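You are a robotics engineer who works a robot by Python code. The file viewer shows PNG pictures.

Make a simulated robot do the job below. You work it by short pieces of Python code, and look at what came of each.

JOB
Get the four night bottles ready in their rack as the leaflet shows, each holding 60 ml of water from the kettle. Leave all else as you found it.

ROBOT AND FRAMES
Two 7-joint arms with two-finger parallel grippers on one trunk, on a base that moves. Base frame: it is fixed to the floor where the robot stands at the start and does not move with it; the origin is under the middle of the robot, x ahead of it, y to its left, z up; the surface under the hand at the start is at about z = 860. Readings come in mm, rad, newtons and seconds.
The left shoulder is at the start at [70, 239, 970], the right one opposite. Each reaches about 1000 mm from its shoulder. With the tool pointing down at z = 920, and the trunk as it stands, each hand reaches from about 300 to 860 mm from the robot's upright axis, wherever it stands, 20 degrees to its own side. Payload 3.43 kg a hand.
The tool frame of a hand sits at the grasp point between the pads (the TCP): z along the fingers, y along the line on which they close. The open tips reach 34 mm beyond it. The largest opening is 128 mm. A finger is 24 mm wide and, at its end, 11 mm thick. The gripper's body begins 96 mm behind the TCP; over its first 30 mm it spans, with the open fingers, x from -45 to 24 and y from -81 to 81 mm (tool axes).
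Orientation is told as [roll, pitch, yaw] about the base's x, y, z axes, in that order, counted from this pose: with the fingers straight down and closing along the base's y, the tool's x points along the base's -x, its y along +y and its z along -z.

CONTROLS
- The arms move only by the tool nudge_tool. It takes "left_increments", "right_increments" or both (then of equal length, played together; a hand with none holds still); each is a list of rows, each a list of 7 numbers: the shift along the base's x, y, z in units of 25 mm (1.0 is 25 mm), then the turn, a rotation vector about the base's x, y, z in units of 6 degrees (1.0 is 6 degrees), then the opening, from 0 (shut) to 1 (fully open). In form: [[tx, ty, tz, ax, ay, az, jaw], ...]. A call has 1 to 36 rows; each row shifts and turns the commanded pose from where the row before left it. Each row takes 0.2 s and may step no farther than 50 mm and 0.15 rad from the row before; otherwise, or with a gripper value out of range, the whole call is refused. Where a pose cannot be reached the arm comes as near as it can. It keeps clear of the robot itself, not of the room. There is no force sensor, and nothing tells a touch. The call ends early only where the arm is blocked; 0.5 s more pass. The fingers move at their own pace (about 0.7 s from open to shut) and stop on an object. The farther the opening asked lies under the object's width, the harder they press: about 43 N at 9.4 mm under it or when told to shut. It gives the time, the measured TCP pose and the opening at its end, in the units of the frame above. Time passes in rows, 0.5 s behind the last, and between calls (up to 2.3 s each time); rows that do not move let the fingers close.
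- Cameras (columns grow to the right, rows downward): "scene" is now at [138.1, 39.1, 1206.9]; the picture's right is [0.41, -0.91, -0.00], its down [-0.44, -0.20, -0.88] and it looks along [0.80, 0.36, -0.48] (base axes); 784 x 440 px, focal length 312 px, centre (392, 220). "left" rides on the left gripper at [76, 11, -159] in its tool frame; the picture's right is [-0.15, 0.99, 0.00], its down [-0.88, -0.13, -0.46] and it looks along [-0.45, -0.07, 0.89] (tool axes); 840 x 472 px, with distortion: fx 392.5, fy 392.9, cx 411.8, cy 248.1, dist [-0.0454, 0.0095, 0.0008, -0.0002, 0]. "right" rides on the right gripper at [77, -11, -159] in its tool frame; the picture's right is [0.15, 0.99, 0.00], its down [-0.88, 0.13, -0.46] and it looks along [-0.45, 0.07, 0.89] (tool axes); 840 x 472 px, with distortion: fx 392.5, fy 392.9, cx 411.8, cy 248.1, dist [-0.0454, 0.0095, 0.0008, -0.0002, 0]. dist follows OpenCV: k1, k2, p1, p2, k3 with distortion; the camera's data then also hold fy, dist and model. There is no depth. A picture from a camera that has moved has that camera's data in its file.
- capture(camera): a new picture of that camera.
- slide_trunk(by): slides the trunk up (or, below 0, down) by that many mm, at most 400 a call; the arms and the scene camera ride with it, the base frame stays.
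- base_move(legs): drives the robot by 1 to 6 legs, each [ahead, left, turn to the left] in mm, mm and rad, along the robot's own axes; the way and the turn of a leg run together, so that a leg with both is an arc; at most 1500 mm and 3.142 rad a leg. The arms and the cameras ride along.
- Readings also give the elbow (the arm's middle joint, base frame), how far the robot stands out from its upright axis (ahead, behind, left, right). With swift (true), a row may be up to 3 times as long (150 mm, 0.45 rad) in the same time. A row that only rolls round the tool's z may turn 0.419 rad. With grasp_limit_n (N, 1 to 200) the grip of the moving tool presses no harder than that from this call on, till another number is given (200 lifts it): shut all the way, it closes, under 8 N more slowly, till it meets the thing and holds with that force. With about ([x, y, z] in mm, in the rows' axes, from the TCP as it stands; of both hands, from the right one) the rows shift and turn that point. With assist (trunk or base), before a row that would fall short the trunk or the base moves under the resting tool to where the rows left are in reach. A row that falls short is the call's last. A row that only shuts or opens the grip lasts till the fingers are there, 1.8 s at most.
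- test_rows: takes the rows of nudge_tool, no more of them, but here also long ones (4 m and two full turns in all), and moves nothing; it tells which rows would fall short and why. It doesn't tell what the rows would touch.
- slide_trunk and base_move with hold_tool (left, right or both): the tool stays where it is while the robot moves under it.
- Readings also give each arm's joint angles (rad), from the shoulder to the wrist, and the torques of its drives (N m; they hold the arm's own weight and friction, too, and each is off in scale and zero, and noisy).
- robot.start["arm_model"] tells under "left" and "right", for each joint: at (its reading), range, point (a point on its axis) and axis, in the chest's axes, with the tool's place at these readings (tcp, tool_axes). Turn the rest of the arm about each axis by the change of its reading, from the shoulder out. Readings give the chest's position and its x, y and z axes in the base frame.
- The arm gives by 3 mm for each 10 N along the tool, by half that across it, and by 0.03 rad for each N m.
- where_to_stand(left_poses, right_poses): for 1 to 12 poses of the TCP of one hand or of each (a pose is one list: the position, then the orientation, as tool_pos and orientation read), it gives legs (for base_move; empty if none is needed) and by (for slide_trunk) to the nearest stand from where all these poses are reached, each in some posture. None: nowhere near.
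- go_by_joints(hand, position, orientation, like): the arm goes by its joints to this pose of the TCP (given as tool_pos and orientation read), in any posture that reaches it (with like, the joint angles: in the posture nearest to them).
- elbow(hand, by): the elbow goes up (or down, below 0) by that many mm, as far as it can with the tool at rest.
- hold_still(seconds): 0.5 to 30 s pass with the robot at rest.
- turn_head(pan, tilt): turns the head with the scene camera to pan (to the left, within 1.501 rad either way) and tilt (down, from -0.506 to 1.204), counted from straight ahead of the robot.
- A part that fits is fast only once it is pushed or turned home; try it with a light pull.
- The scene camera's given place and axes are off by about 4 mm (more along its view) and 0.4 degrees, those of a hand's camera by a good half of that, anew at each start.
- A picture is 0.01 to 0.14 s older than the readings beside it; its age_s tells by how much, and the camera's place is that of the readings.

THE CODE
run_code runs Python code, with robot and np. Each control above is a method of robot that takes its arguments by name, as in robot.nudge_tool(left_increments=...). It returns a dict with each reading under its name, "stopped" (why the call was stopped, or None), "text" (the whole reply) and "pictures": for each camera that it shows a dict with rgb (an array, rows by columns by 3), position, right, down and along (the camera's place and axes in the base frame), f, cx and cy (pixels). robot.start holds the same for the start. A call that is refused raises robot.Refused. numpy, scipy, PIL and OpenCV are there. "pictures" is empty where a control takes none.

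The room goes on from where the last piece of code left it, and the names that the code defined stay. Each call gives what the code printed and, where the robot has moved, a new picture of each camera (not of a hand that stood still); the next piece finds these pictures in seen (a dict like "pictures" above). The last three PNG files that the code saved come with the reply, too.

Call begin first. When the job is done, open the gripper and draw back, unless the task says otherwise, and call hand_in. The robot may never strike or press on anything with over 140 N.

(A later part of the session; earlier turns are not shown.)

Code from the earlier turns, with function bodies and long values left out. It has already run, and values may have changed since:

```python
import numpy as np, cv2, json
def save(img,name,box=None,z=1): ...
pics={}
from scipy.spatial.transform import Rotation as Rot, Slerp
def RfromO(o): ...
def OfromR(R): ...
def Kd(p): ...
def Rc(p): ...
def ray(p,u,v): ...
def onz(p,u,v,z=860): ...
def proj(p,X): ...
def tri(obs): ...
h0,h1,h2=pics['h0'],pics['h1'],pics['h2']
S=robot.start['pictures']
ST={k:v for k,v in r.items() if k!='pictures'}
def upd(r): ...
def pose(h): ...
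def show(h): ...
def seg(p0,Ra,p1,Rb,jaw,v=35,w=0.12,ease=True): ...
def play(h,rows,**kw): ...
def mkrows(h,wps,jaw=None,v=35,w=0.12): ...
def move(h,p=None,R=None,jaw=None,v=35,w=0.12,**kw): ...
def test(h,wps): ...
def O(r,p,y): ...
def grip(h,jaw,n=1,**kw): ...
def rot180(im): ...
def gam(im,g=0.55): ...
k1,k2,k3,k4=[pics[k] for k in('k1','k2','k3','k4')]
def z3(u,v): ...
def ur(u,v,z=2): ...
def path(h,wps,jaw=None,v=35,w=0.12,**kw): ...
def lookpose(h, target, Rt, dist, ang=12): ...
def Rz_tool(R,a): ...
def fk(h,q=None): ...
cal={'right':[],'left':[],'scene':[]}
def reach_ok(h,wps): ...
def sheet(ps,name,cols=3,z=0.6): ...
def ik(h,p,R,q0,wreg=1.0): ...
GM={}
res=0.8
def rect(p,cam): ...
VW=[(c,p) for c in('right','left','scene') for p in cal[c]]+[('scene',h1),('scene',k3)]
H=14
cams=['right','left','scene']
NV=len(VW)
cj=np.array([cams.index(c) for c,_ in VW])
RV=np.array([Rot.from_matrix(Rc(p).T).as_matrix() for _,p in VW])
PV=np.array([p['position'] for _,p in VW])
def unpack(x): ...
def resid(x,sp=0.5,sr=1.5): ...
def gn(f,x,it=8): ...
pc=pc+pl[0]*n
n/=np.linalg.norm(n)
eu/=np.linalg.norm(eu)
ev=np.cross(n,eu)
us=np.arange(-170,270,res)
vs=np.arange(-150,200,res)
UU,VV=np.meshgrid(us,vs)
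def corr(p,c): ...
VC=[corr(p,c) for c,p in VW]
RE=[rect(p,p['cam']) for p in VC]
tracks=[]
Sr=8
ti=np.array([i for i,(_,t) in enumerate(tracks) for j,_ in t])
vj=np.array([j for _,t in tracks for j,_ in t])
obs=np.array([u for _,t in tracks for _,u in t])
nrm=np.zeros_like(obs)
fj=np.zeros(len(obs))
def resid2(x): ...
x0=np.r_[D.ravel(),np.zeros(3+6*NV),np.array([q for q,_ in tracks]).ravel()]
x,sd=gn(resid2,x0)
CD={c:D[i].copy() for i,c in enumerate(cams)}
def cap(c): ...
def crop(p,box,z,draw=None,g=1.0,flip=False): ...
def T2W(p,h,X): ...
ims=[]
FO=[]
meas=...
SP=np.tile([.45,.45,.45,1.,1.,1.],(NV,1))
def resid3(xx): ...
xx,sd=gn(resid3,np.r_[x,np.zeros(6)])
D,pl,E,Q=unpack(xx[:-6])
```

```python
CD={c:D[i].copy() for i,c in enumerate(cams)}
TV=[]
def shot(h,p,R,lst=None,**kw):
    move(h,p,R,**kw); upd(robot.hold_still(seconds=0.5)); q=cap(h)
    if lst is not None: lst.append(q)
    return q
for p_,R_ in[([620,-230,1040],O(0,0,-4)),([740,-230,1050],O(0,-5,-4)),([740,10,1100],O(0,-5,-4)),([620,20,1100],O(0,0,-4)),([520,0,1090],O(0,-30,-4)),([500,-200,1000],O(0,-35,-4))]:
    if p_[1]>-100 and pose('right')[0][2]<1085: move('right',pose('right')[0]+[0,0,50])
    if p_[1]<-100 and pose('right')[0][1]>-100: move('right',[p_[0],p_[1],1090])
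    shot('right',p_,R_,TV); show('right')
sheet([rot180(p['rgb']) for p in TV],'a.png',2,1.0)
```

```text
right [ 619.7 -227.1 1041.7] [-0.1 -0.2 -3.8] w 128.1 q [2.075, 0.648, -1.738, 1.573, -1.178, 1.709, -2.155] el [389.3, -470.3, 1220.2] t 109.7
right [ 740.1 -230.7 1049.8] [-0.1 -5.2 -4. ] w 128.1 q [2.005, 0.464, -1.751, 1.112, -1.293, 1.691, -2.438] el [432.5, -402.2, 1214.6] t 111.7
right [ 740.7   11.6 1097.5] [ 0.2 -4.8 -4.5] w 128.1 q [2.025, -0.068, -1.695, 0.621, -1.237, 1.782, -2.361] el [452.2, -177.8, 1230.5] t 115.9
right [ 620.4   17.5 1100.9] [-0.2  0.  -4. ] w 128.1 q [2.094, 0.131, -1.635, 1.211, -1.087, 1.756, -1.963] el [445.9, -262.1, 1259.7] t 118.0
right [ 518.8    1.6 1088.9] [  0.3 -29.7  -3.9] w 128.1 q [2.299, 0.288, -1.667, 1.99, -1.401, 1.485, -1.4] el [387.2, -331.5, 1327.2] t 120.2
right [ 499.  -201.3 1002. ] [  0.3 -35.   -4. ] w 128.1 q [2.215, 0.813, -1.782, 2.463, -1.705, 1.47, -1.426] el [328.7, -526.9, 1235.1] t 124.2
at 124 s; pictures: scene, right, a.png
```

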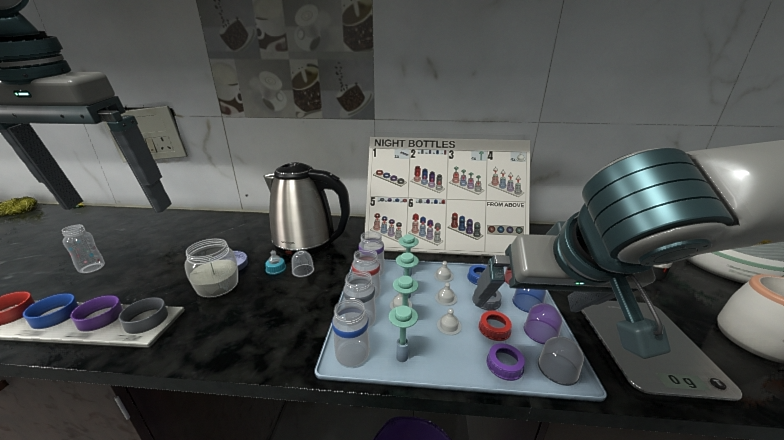

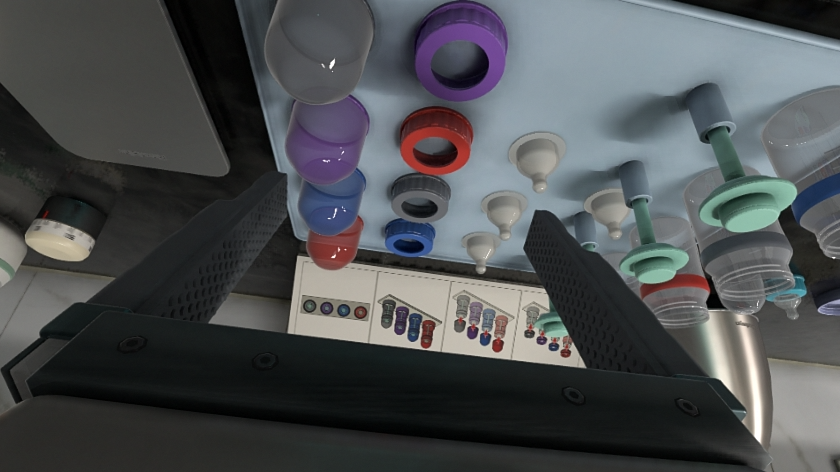

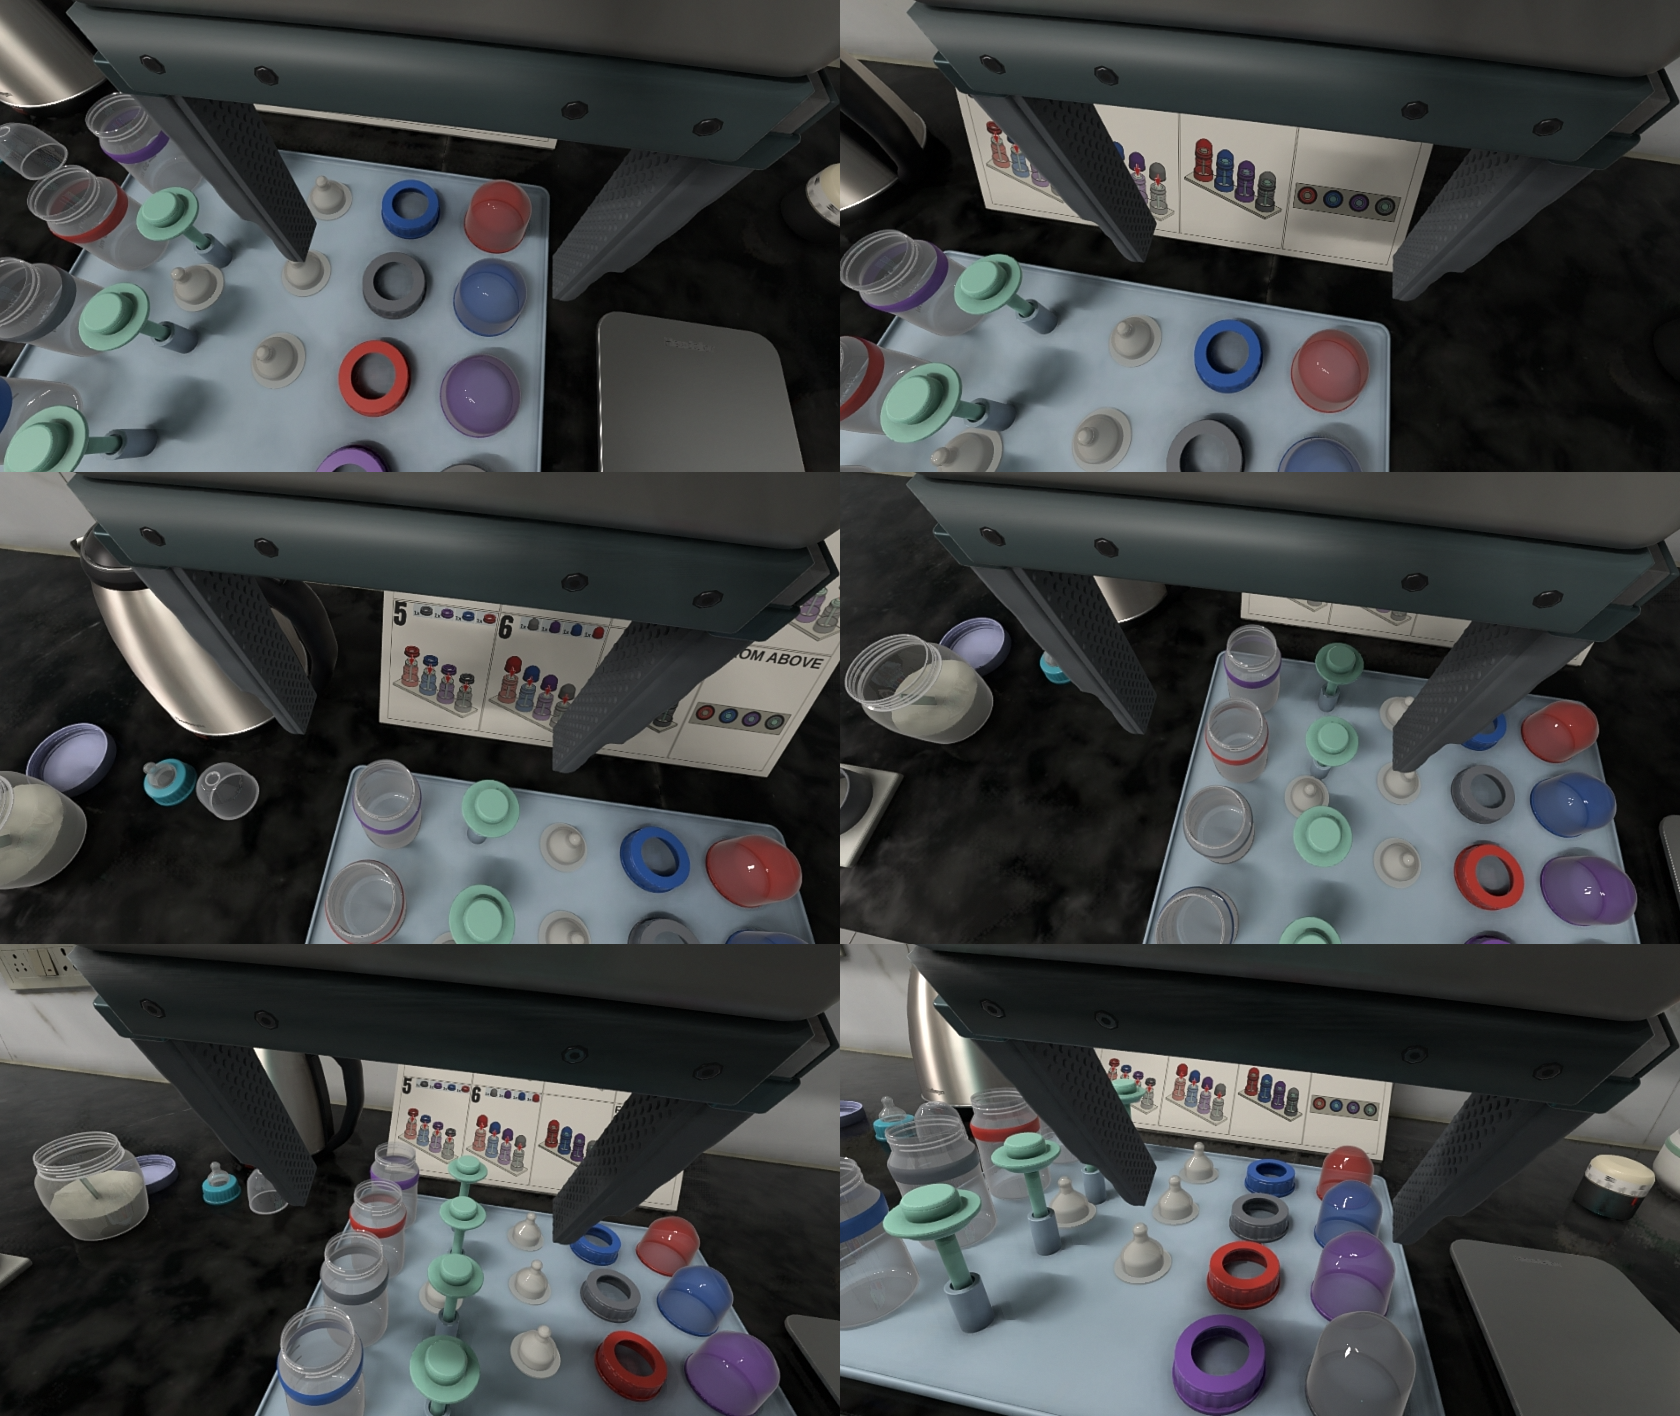

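```python
def sh(X,Y): 
    i=int(Y//472)*2+int(X//840); return (TV[i],839-X%840,471-Y%472)
SR=corr(S['right'],'right')
G={}
for nm,l in dict(cr=[(373,378),(1491,877),(634,1362),(1244,1268)],cg=[(393,280),(1485,792),(611,1290),(1259,1210)],cb=[(410,203),(1227,351),(657,858),(1270,1171)],
 tA=[(271,355),(1407,858),(545,1331),(1139,1229)],tB=[(1089,438),(536,1264),(1175,1182)],tC=[(322,181),(1127,331),(567,841),(531,1217),(1200,1147)],tD=[(178,272),(939,457),(1309,793),(1063,1181)],
 v1=[(36,449),(444,1357),(930,1197)],v2=[(106,313),(1323,834),(456,1265),(1023,1140)],v3=[(160,209),(913,402),(483,916),(1333,736),(464,1204)],v4=[(983,280),(491,802),(1340,658),(468,1163)],
 bb=[(1192,926),(317,1331)],bg=[(1214,820),(352,1250)],br=[(60,192),(362,900),(1236,724),(378,1195)],bp=[(112,113),(872,255),(383,788),(1251,646),(396,1154)]).items():
    G[nm],e=tri([sh(*a) for a in l]); print(nm,G[nm],e)
G['cp'],e=tri([sh(1218,1350),(SR,361,113)]); print(G['cp'],e)
from scipy.ndimage import map_coordinates
from scipy.optimize import minimize
def circ(c,r,n=72,a0=0,a1=2*np.pi):
    a=np.linspace(a0,a1,n+1); return np.c_[c[0]+r*np.cos(a),c[1]+r*np.sin(a),np.full(n+1,c[2])]
def grads(p,sg):
    k='g%.1f'%sg
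    if k not in p:
        f=cv2.GaussianBlur(np.sqrt(p['rgb'].astype(np.float32)),(0,0),sg)
        p[k]=(cv2.Sobel(f,cv2.CV_32F,1,0)/8,cv2.Sobel(f,cv2.CV_32F,0,1)/8)
    return p[k]
def escore(p,X,sg,mask=True):
    uv=proj(p,X); t=np.gradient(uv,axis=0); nn=np.c_[-t[:,1],t[:,0]]; nn/=np.linalg.norm(nn,axis=1)[:,None]+1e-9
    gx,gy=grads(p,sg); Hh,Ww=gx.shape[:2]
    ok=(uv[:,0]>1)&(uv[:,0]<Ww-2)&(uv[:,1]>1)&(uv[:,1]<Hh-2)
    u=np.clip(uv,0,[Ww-1.001,Hh-1.001]); i=u.astype(int); f=u-i
    def bl(g): return (g[i[:,1],i[:,0]]*((1-f[:,0])*(1-f[:,1]))[:,None]+g[i[:,1],i[:,0]+1]*(f[:,0]*(1-f[:,1]))[:,None]+g[i[:,1]+1,i[:,0]]*((1-f[:,0])*f[:,1])[:,None]+g[i[:,1]+1,i[:,0]+1]*(f[:,0]*f[:,1])[:,None])
    s=np.linalg.norm(bl(gx)*nn[:,:1]+bl(gy)*nn[:,1:],axis=1)
    if mask and p.get(p['cam']+'_w',128)>120: ok&=GM[p['cam']][i[:,1],i[:,0]]>0
    return np.sum(np.sqrt(s+0.02)*ok+0.3*(~ok))
def fitc(ps,c,r,sgs=(1.5,0.7)):
    x=np.r_[c,r]
    for sg in sgs:
        x=minimize(lambda x:-sum(escore(p,circ(x[:3],x[3]),sg) for p in ps),x,method='Nelder-Mead',options=dict(initial_simplex=np.vstack([x,x+np.eye(4)*0.8]),xatol=0.02,fatol=0.01)).x
    return x
def vis(p,c): 
    u,v=proj(p,c)[0]; Hh,Ww=p['rgb'].shape[:2]
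    return 5<u<Ww-5 and 5<v<Hh-5 and GM[p['cam']][int(v),int(u)]>0 and np.dot(np.array(c)-p['position'],p['along'])>0
FC={}
for nm,r0 in[('cr',16),('cg',16),('cb',16),('cp',16)]:
    ps=[p for p in TV+[SR] if vis(p,G[nm])]; FC[nm]=fitc(ps,G[nm],r0); print(nm,len(ps),FC[nm],fitc(ps,G[nm],25))
for nm in('v1','v2','v3','v4'):
    ps=[p for p in TV+[SR] if vis(p,G[nm])]; FC[nm]=fitc(ps,G[nm]-[0,0,8],22); print(nm,len(ps),FC[nm],fitc(ps,G[nm],12))
for nm in('bb','bg','br','bp'):
    ps=[p for p in TV+[SR] if vis(p,G[nm])]; FC[nm]=fitc(ps,G[nm],21); print(nm,len(ps),FC[nm])
for nm in('tA','tB','tC','tD'):
    ps=[p for p in TV+[SR] if vis(p,G[nm])]; FC[nm]=fitc(ps,[*G[nm][:2],866],21); print(nm,len(ps),FC[nm])
```

```text
cr [ 571.6 -189.8  878.7] [0.6, 0.9, 0.8, 0.7]
cg [ 650.2 -195.6  879.5] [1.2, 0.8, 0.9, 1.0]
cb [ 726.  -201.8  881.2] [1.8, 1.1, 3.0, 0.7]
tA [ 580.6 -109.4  896.9] [5.1, 1.9, 0.7, 3.6]
tB [ 656.6 -115.2  897.8] [2.1, 1.5, 0.8]
tC [ 732.9 -120.5  896.5] [1.8, 3.0, 6.6, 1.1, 3.1]
tD [633.4 -20.8 900.1] [2.4, 0.8, 2.8, 1.7]
v1 [510.1 -19.6 960.3] [2.5, 1.3, 1.5]
v2 [586.3 -26.1 961.3] [2.5, 0.4, 0.6, 1.7]
v3 [663.2 -33.  959.8] [1.6, 1.9, 1.3, 0.9, 1.6]
v4 [740.5 -39.  958.3] [1.3, 0.7, 0.5, 0.4]
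bb [520.1  61.7 959.7] [1.7, 1.7]
bg [589.5  55.  963.7] [0.9, 0.9]
br [668.1  48.  959.6] [0.8, 0.3, 0.7, 0.9]
bp [745.8  42.9 960.7] [0.6, 2.9, 1.1, 0.4, 2.6]
[ 497.3 -182.1  881.2] [0.6, 0.6]
cr 5 [ 573.3 -189.9  882.6   16.8] [ 573.3 -189.7  882.6   26.5]
cg 6 [ 649.9 -196.1  883.3   16.9] [ 649.6 -196.   883.2   26.5]
cb 5 [ 726.  -202.3  883.7   16.7] [ 725.7 -202.2  883.6   26.4]
cp 2 [ 496.2 -182.8  883.3   16.9] [ 496.5 -182.6  882.7   26.6]
v1 4 [509.4 -19.5 953.   22.3] [509.  -19.5 963.6  12.1]
v2 5 [586.6 -26.4 952.2  21.9] [586.2 -25.7 963.2  12.1]
v3 6 [663.3 -32.3 952.3  21.8] [662.6 -32.  962.4  12.2]
v4 5 [739.8 -39.1 951.7  22.5] [737.9 -38.2 963.   12.5]
bb 3 [517.1  62.5 961.4  22.6]
bg 3 [592.4  54.5 963.7  22.7]
br 6 [670.9  49.7 958.2  23.5]
bp 5 [746.6  42.6 962.7  22. ]
tA 5 [ 580.  -108.1  864.2   22. ]
tB 5 [ 656.7 -113.9  864.2   23.2]
tC 6 [ 732.  -121.5  865.6   22.8]
tD 6 [634.5 -21.3 866.1  22. ]
at 124 s; pictures: none, as the robot has not moved
```

```python
def rev(c,prof,col=(255,255,0),n=48): return [(circ([c[0],c[1],z],r,n),col) for z,r in prof]
def zoomat(p,c,half,z,draw=None,g=0.8,flip=None):
    u,v=proj(p,c)[0]
    return crop(p,(round(u)-half,round(v)-half,round(u)+half,round(v)+half),z,draw,g,p['cam']!='scene' if flip is None else flip)
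def grid(ims,name,cols):
    ims=list(ims)
    while len(ims)%cols: ims.append(np.zeros_like(ims[0]))
    save(np.vstack([np.hstack(ims[i:i+cols]) for i in range(0,len(ims),cols)]),name)
c=FC['cr'];t=FC['tA'];v=FC['v1'];b=FC['bb']
ims=[]
for d in(0,1):
    ims+=[zoomat(TV[5],[c[0],c[1],875],50,5,rev(c,[(883,16.8),(883,26.5),(864,27.5)]) if d else None),
     zoomat(TV[5],[t[0],t[1],880],36,7,rev(t,[(865,22),(866,16),(898,5)]) if d else None)[:500,:500],
     zoomat(TV[5],[v[0],v[1],925],84,3,rev(v,[(963,12),(954,14),(953,22),(895,9),(864,9)]) if d else None)[:500,:500]]
grid(ims,'a.png',3)
ims=[]
for d in(0,1):
    ims+=[zoomat(TV[4],[b[0],b[1],920],63,4,rev(b,[(962,22),(864,28),(935,29)]) if d else None)[:500,:500],
     zoomat(seen['left'] | {'cam':'left'},[b[0],b[1],920],63,4,rev(b,[(962,22),(864,28),(935,29)]) if d else None)[:500,:500] if 'left' in seen else zoomat(cap('left'),[b[0],b[1],920],63,4,rev(b,[(962,22),(864,28),(935,29)]) if d else None)[:500,:500],
     zoomat(TV[5],[567,-262,890],63,4,rev([567,-262],[(864,29),(895,28)]) if d else None)[:500,:500]]
grid(ims,'b.png',3)
```

```text
at 124 s; pictures: a.png, b.png
```

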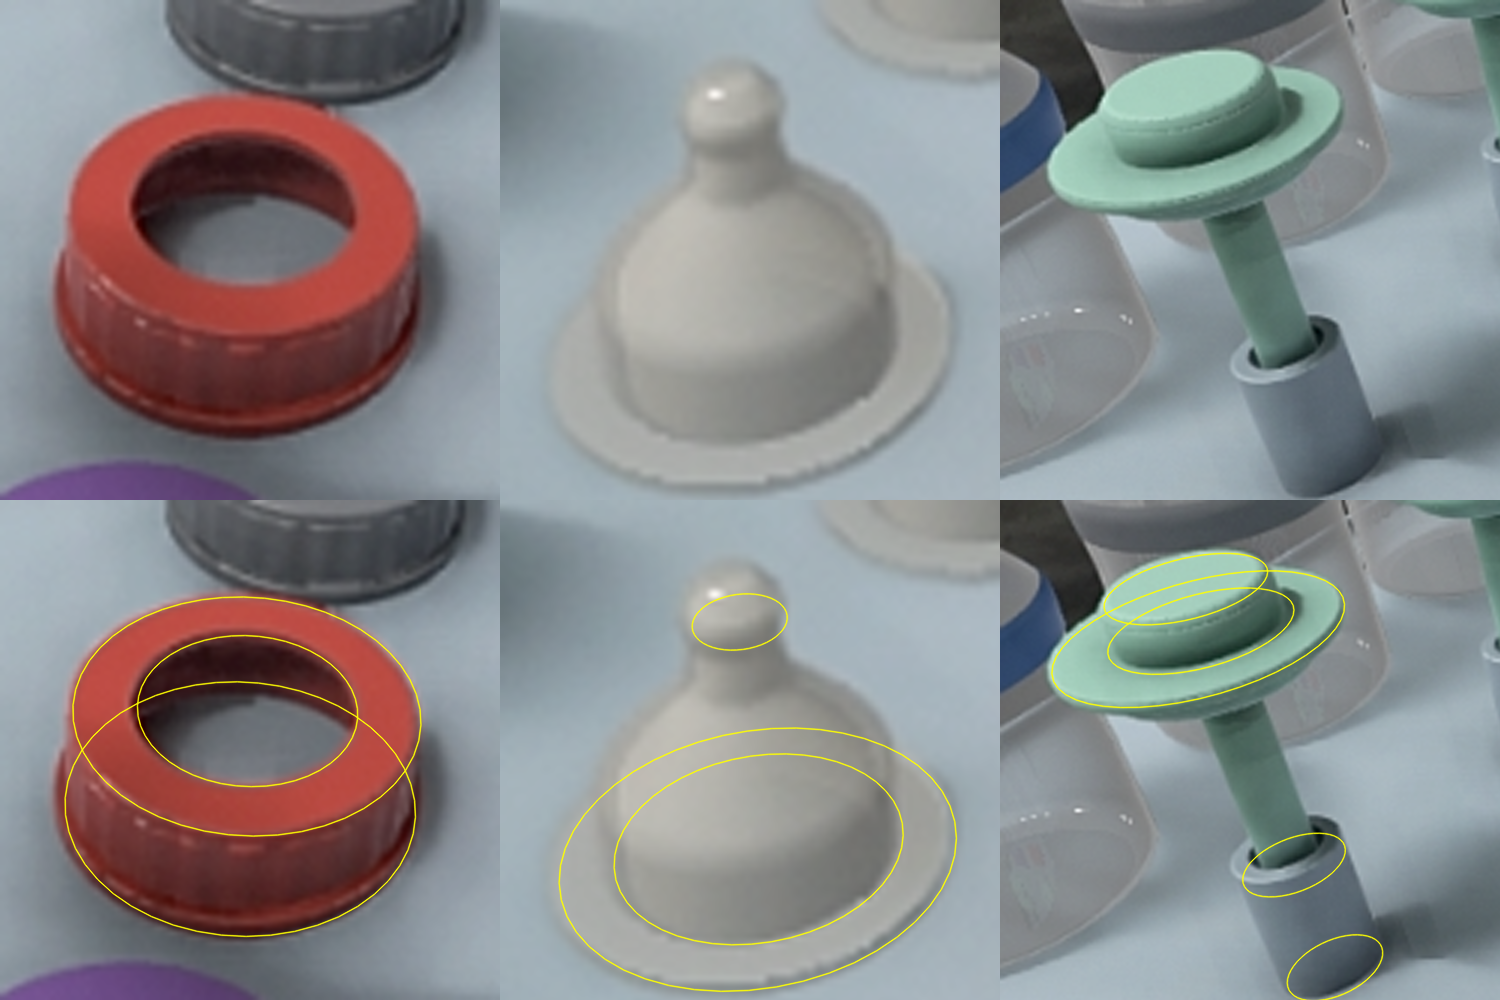

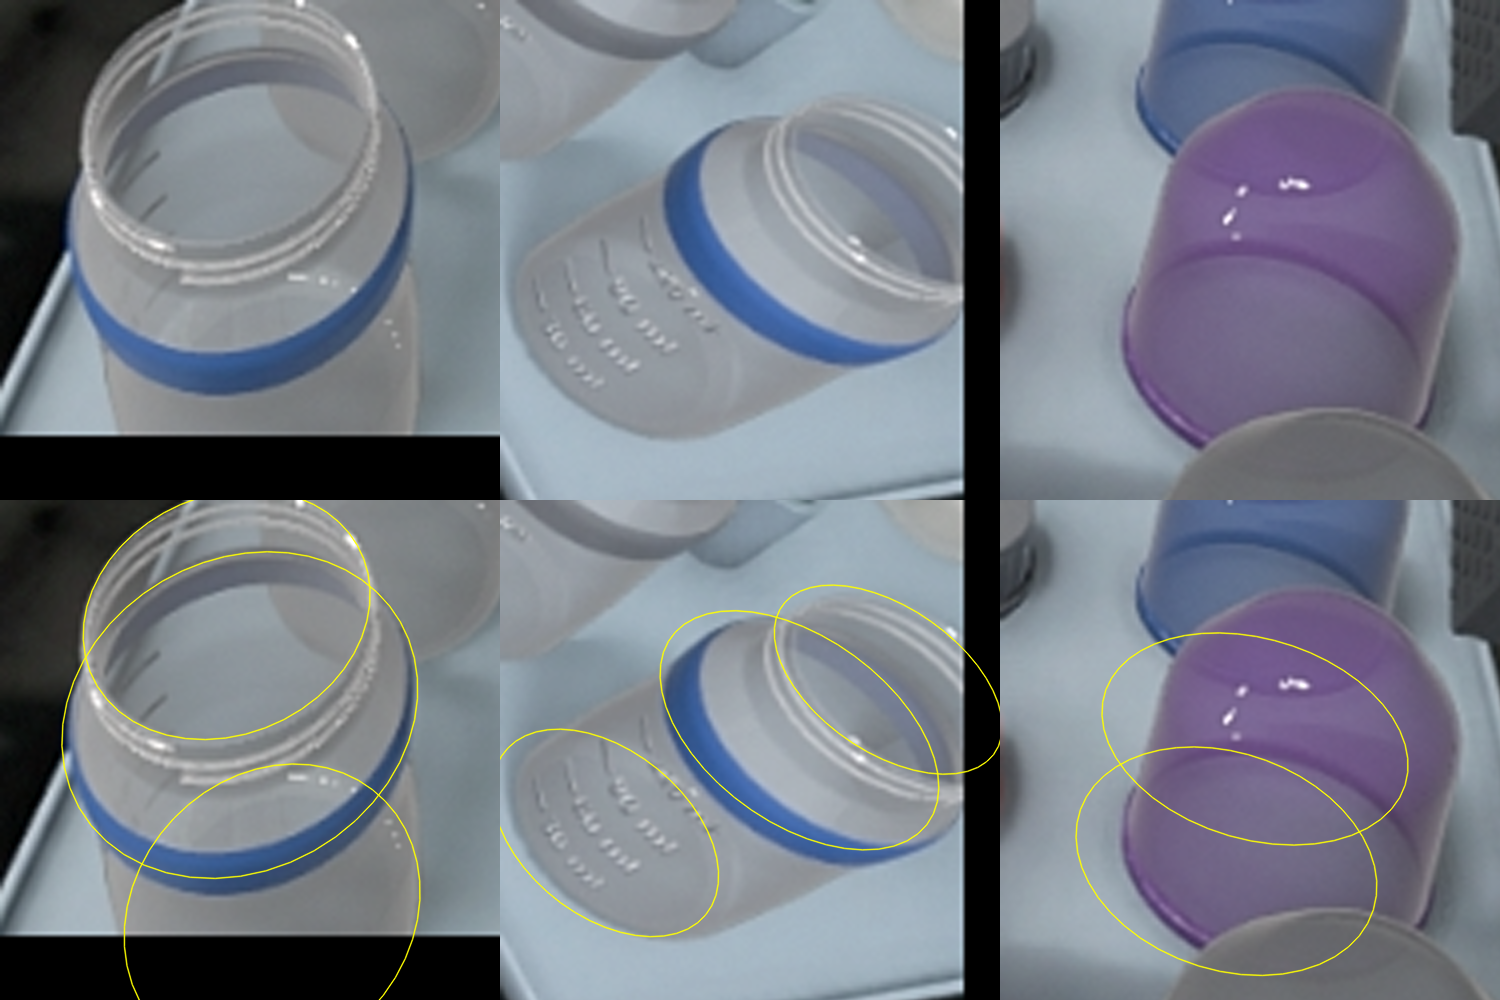

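```python
K1,K2,K3,K4,K5=corr(k1,'right'),corr(k2,'left'),corr(k3,'scene'),corr(k4,'left'),corr(pics['k5'],'right')
CR=[corr(p,'right') for p in cal['right']]; CL=[corr(p,'left') for p in cal['left']]
print('spout',tri([(K2,*ur(795,588)),(K4,*ur(770,565)),(K3,*z3(224,208))]))
print('switch mark',tri([(K1,*ur(827,551)),(K3,*z3(678,208)),(CR[7],657,213),(CL[7],729,132)]))
print('lid ring',fitc([K1,K2,K4,CR[7],CL[0]],[886,240,1064],40))
print('base rim',fitc([K1,K4,K5,CR[7],CR[0],K3],[890,240,882],74))
```

```text
spout (array([ 908.7,  322.4, 1042.5]), [0.4, 0.5, 0.2])
switch mark (array([ 876.6,  145. , 1057. ]), [0.9, 2.1, 5.5, 2.5])
lid ring [ 891.6  237.9 1069.1   41.1]
base rim [891.8 237.9 884.4  80.2]
at 124 s; pictures: none, as the robot has not moved
```

```python
KC=np.array([891.7,237.9,860.]); ks=np.array([908.7,322.4,860])-KC; print(np.linalg.norm(ks),np.degrees(np.arctan2(ks[1],ks[0]))); ks/=np.linalg.norm(ks)
kn=np.cross([0,0,1],ks)
def planeview(p,o,e1,e2,r1,r2,res=0.4,g=0.5,step=20):
    a=np.arange(r1[0],r1[1],res*np.sign(r1[1]-r1[0])); b=np.arange(r2[1],r2[0],-res); A,B=np.meshgrid(a,b)
    uv=proj(p,(o+A[...,None]*e1+B[...,None]*e2).reshape(-1,3)).reshape(A.shape+(2,)).astype(np.float32)
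    im=gam(cv2.remap(p['rgb'],uv[...,0],uv[...,1],cv2.INTER_CUBIC),g).copy(); ov=im.copy()
    for t in range(int(np.ceil(min(r1)/step)*step),int(max(r1)),step):
        x=int(np.argmin(abs(a-t))); cv2.line(ov,(x,0),(x,im.shape[0]),(255,255,0),1); cv2.putText(im,str(t),(x+2,12),0,0.4,(255,0,0))
    for t in range(int(np.ceil(min(r2)/step)*step),int(max(r2)),step):
        y=int(np.argmin(abs(b-t))); cv2.line(ov,(0,y),(im.shape[1],y),(255,255,0),1); cv2.putText(im,str(t),(2,y-2),0,0.4,(255,0,0))
    return cv2.addWeighted(im,0.7,ov,0.3,0)
ez=np.array([0,0,1.])
grid([planeview(p,KC,ks,ez,(110,-160),(-10,250)) for p in(K2,K3,K4,CR[7])],'a.png',2)
path('right',[([520,-200,1120],O(0,-35,0)),([760,-40,1140],O(0,-45,60))]); 
KV=[]
shot('right',[835,40,1150],O(0,-40,78.6),KV); show('right')
save(gam(rot180(KV[-1]['rgb'])),'b.png',None,2)
```

```text
86.19309717140924 78.62488464225451
!! off goal by 43.8 , tilt: [0.002, 0.45]
!! off goal by 150.3 , tilt: [0.002, 0.45]
right [ 728.   -61.9 1134.5] [  0.8 -43.6  50.4] w 128.1 q [1.765, 0.515, -1.147, 1.484, -1.529, 1.34, -2.998] el [448.5, -425.5, 1135.0] t 128.8
at 129 s; pictures: scene, right, a.png, b.png
```

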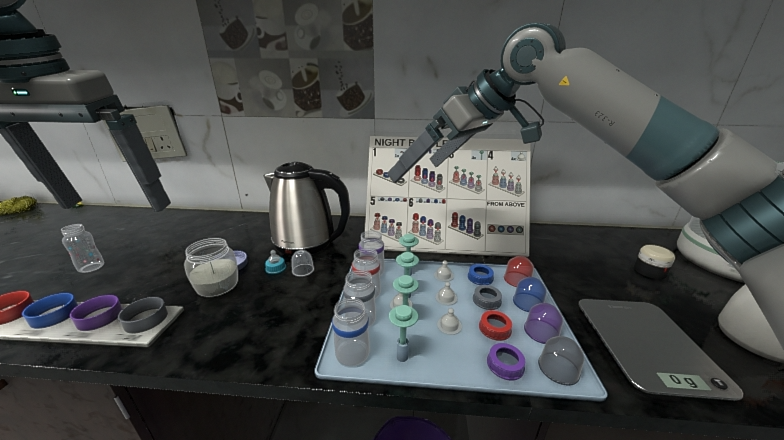

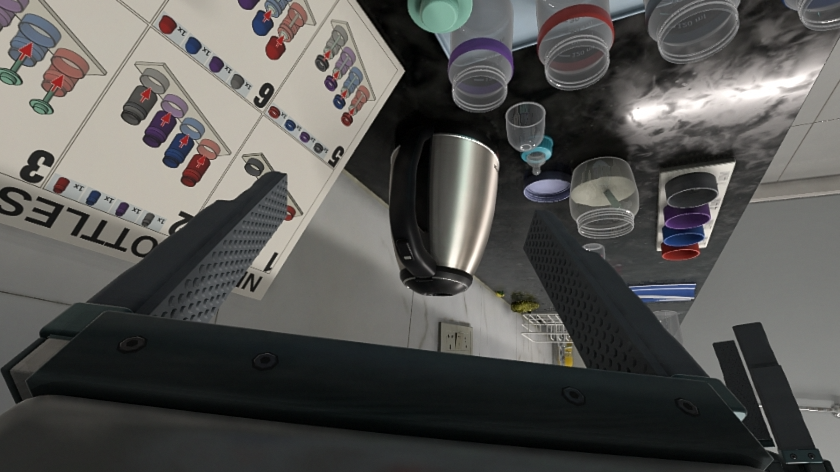

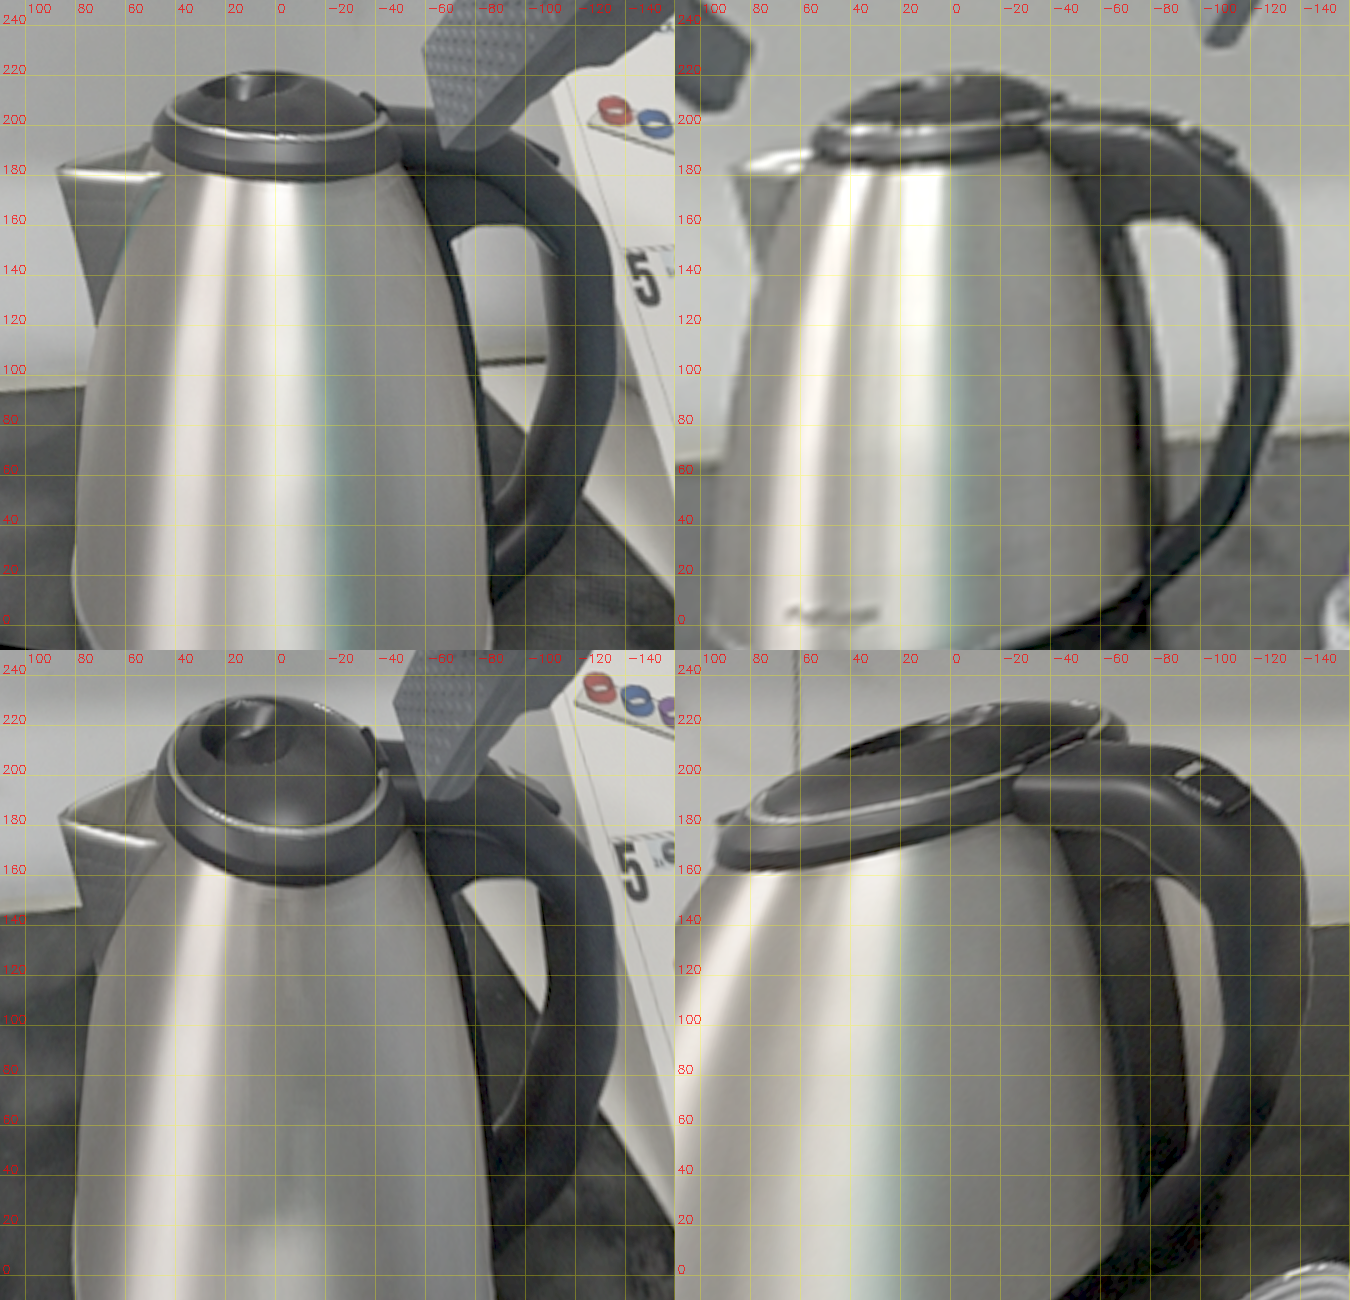

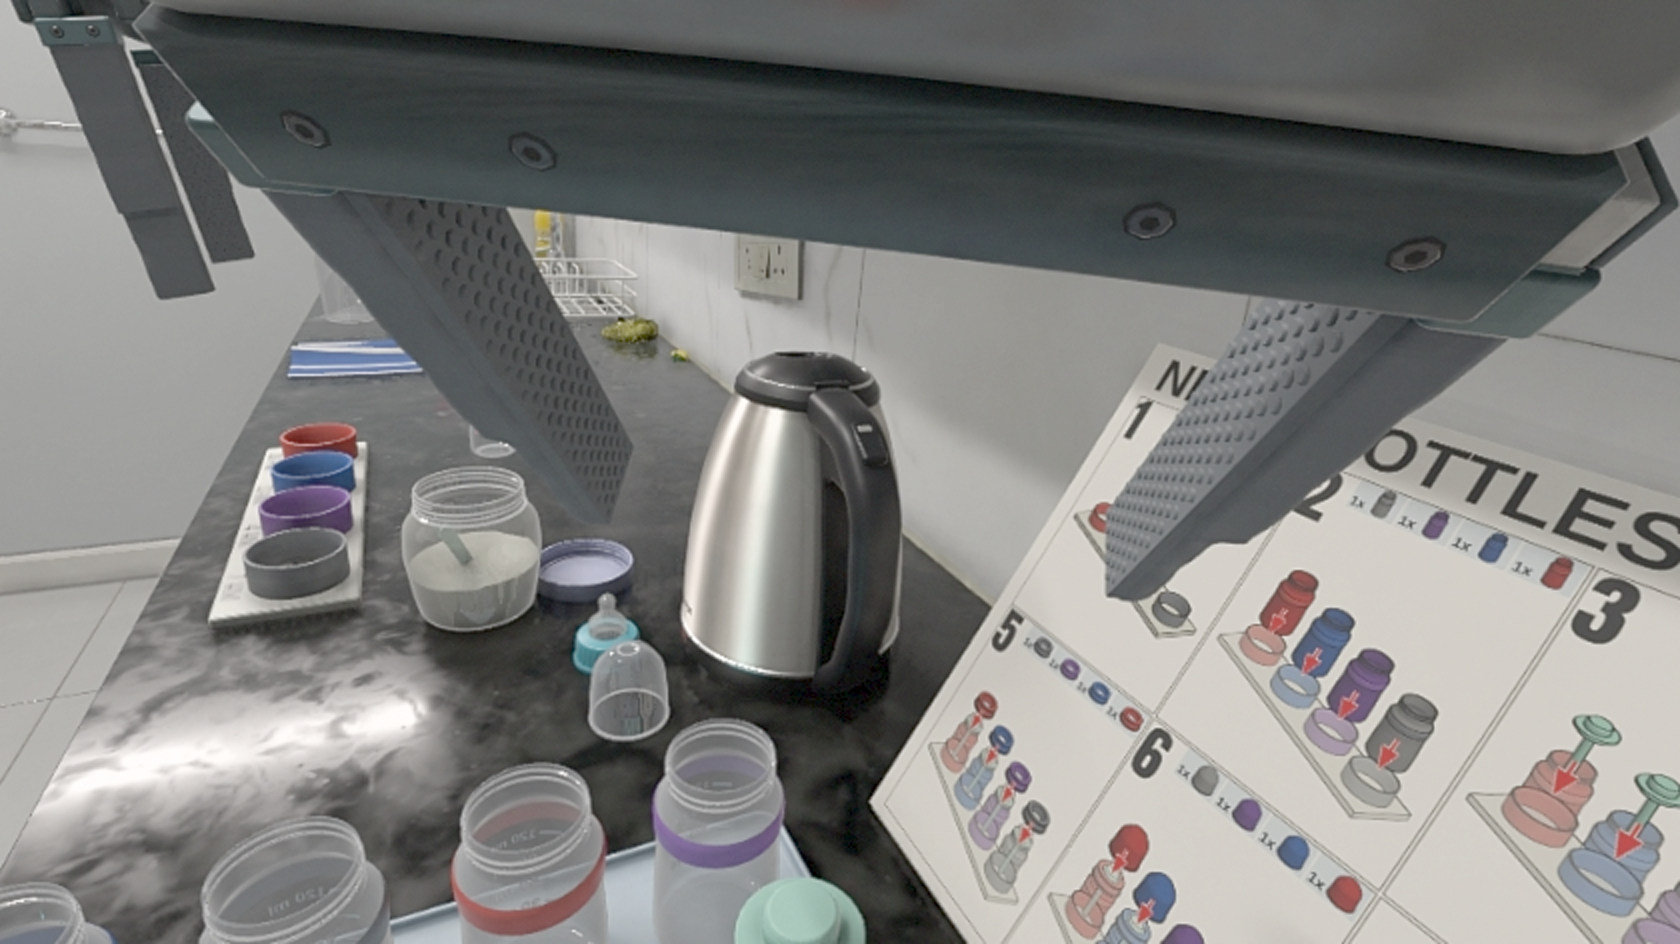

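```python
def path(h,wps,jaw=None,v=35,w=0.12,check=True,**kw):
    rows=mkrows(h,wps,jaw,v,w)
    p0,_=pose(h); goal=p0+25*np.sum(np.array(rows)[:,:3],0)
    if check:
        import io,contextlib
        with contextlib.redirect_stdout(io.StringIO()): t=test(h,[(a[0],a[1]) for a in wps])
        if 'every row is in reach' not in t['text']: raise RuntimeError(t['text'])
    r=play(h,rows,**kw)
    e=np.linalg.norm(pose(h)[0]-goal)
    if e>8: show(h); raise RuntimeError('off goal by %.1f %s'%(e,r['text'].split('head pan')[-1][:400]))
    return r
move('right',[560,-200,1130],O(0,-10,-4)); show('right')
HV=[]
for pan,tilt in[(0,1.2),(-1.1,0.9),(-1.0,0.3),(1.2,0.9)]:
    upd(robot.turn_head(pan=pan,tilt=tilt)); HV.append(cap('scene'))
sheet([gam(p['rgb'],0.7) for p in HV],'a.png',2,1.0)
upd(robot.turn_head(pan=0,tilt=0.5))
```

```text
right [ 560.  -201.6 1129.9] [  0.  -10.1  -3.9] w 128.1 q [2.161, 0.672, -1.531, 1.751, -1.199, 1.808, -1.948] el [364.2, -481.6, 1248.9] t 131.6
at 140 s; pictures: scene, right, a.png
```

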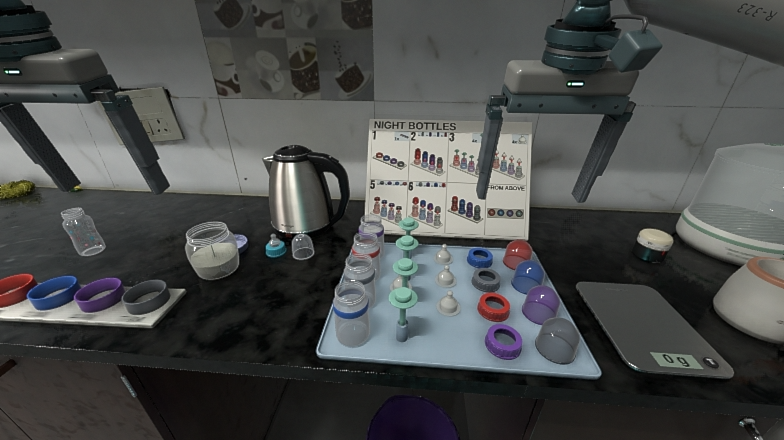

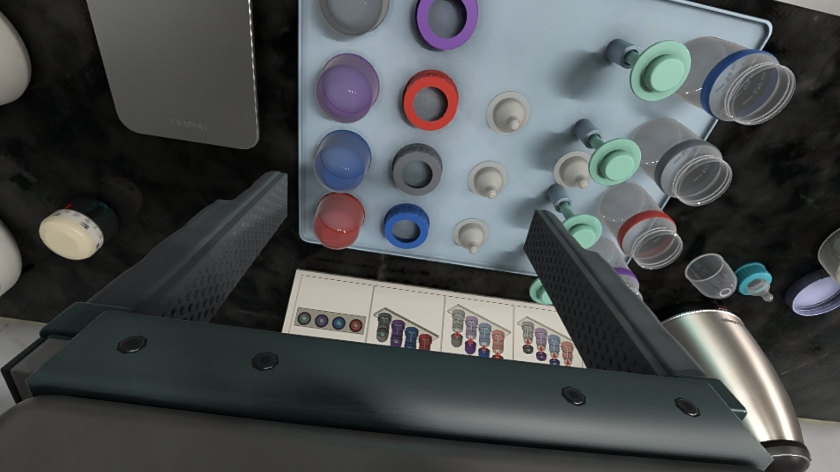

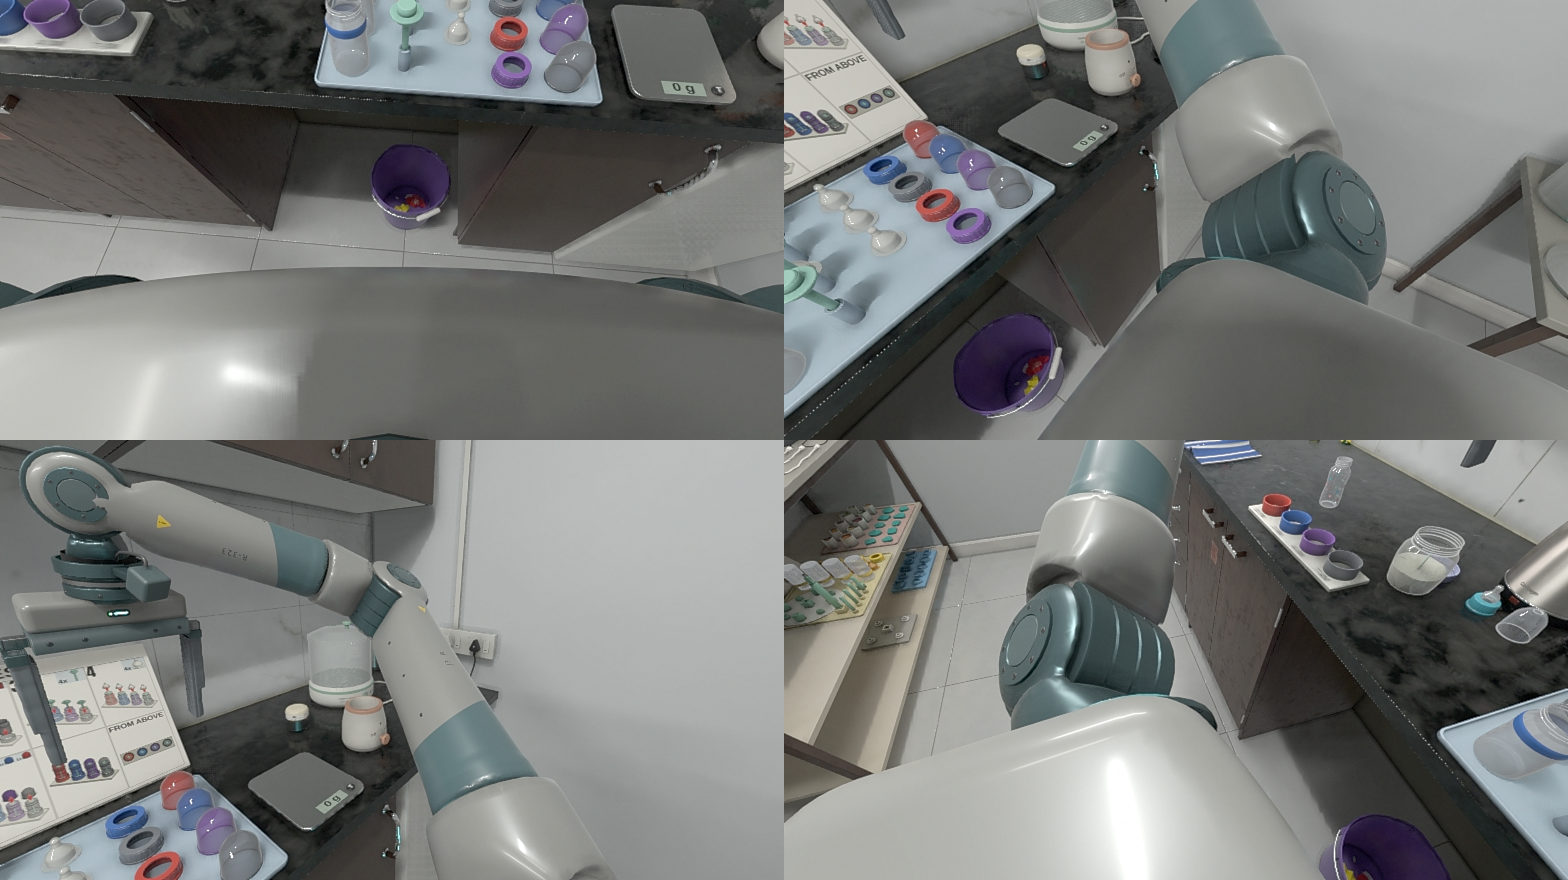

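```python
print('cab floor L',onz(HV[0],273,230,0),onz(HV[0],0,206,0),'cab floor R',onz(HV[0],459,244,0),onz(HV[0],555,254,0),onz(HV[0],690,272,0))
print('bucket rim near',onz(HV[0],410,228,250))
print('right shelf leg',onz(HV[1],1396-784,291,0),'skirting',onz(HV[1],1480-784,319,0),onz(HV[1],1568-784,352,0))
print('left shelf far leg',onz(HV[3],955-784,560-440,0))
for z in(100,400,700): print(z,onz(HV[3],948-784,547-440,z),onz(HV[3],881-784,768-440,z),onz(HV[3],921-784,503-440,z),onz(HV[3],815-784,750-440,z))
H0=corr(h0,'scene')
print('plug',tri([(H0,606,121),(HV[2],474,646-440),(CL[0],-2+3,312)][:2]))
print('plate', tri([(CL[0],42,298),(CL[1],(660-504)/0.6,173/0.6)]))
print('counter end',onz(HV[2],497,692-440,860),onz(HV[2],310,686-440,860))
P0=corr(pics['sc0'],'right'); P1=cap('right')
print('timer top',tri([(P1,70,235),(H0,790/2,338/2),(corr(h1,'scene'),1235/2,422/2)]))
print('warmer top',tri([(P0,88,112),(HV[2],364,704-440),(HV[1],1107-784,38)]))
for nm,a,b,c in[('FL',(428,178),(1097/2,515/2),(304,751-440)),('FR',(292,166),(1235/2,513/2),(304,751-440))]:
    print(nm,tri([(P0,*a),(corr(h1,'scene'),*b)]))
print('logo',tri([(P0,360,158),(P1,188,124),(TV[0],839-688,471-345),(TV[5],142,155)]))
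for a in[(614,5),(708,11),(736,102),(630,98)]: print(onz(HV[0],*a,874))
```

```text
cab floor L [543.2 490.    0. ] [ 644.8 1671.5    0. ] cab floor R [ 486.8 -283.     0. ] [ 446.7 -671.5    0. ] [  375.6 -1198.9     0. ]
bucket rim near [464.6 -65.9 250. ]
right shelf leg [ -503.6 -1050.5     0. ] skirting [ -821.3 -1073.7     0. ] [-1115.  -1078.2     0. ]
left shelf far leg [-654.1 2362.4    0. ]
100 [-645.7 2356.4  100. ] [-780.9  838.3  100. ] [-883.3 3113.7  100. ] [-1028.6  1007.7   100. ]
400 [-454.9 1758.5  400. ] [-554.8  637.3  400. ] [-630.4 2317.8  400. ] [-737.7  762.4  400. ]
700 [-264.2 1160.6  700. ] [-328.7  436.3  700. ] [-377.5 1522.   700. ] [-446.8  517.1  700. ]
plug (array([  436. , -1147.4,  1028.3]), [0.5, 0.5])
plate (array([ 529.7, 1019. , 1383.2]), [79.0, 79.0])
counter end [  347.4 -1182.8   860. ] [ 958.  -845.1  860. ]
timer top (array([ 746.3, -599. ,  917.2]), [0.6, 2.0, 1.9])
warmer top (array([ 548.1, -650.3,  966.2]), [1.3, 0.4, 1.0])
FL (array([ 628.6, -366.7,  882.4]), [2.1, 2.1])
FR (array([ 630.7, -518.2,  873. ]), [0.2, 0.2])
logo (array([ 614.2, -440.3,  880.2]), [1.0, 0.0, 0.8, 0.4])
[ 639.7 -376.1  874. ]
[ 626.9 -530.6  874. ]
[ 434.2 -500.3  874. ]
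[ 440.1 -348.1  874. ]
at 140 s; pictures: none, as the robot has not moved
```

```python
HEAD=-0.075
def drive(x,y,th=HEAD,**kw):
    x0,y0,t0=ST['robot x, y, heading']; dth=th-t0
    if abs(dth)>0.01:
        upd(robot.base_move(legs=[[0,0,float(dth)]],**kw)); x0,y0,t0=ST['robot x, y, heading']
    dx,dy=x-x0,y-y0; c,s=np.cos(t0),np.sin(t0)
    r=upd(robot.base_move(legs=[[float(c*dx+s*dy),float(-s*dx+c*dy),0.]],**kw))
    print('base',ST['robot x, y, heading'],r['text'].split('head pan')[-1][20:300]); return r
drive(30,-230)
upd(robot.slide_trunk(by=40))
show('left');show('right'); print(ST['chest position'])
SV=[]
shot('right',[590,-440,1020],O(0,0,-4.3),SV)
shot('right',[800,-470,1090],O(0,-15,-4.3),SV); show('right')
upd(robot.turn_head(pan=-0.4,tilt=0.75)); SV.append(cap('scene'))
sheet([gam(rot180(SV[0]['rgb']),.7),gam(rot180(SV[1]['rgb']),.7)],'a.png',1,1.5)
```

```text
base [31.0, -229.0, -0.066] 
left [ 615.9  130.5 1177.6] [ -0.1 -10.1  -7.9] w 127.8 q [2.276, 0.988, -1.684, 1.642, 1.899, -1.864, 0.62] el [341.7, 330.4, 1255.5] t 145.2
right [ 574.5 -469.  1169.3] [-0.2 -9.9 -7.6] w 128.1 q [2.159, 0.672, -1.529, 1.751, -1.197, 1.81, -1.948] el [362.8, -735.5, 1287.8] t 145.2
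[34.4, -229.2, 1088.1]
right [ 799.9 -467.4 1089.8] [ -0.3 -15.   -4. ] w 128.1 q [1.932, 0.398, -1.613, 1.093, -1.496, 1.611, -2.443] el [454.4, -634.1, 1233.0] t 150.1
at 151 s; pictures: scene, right, left, a.png
```

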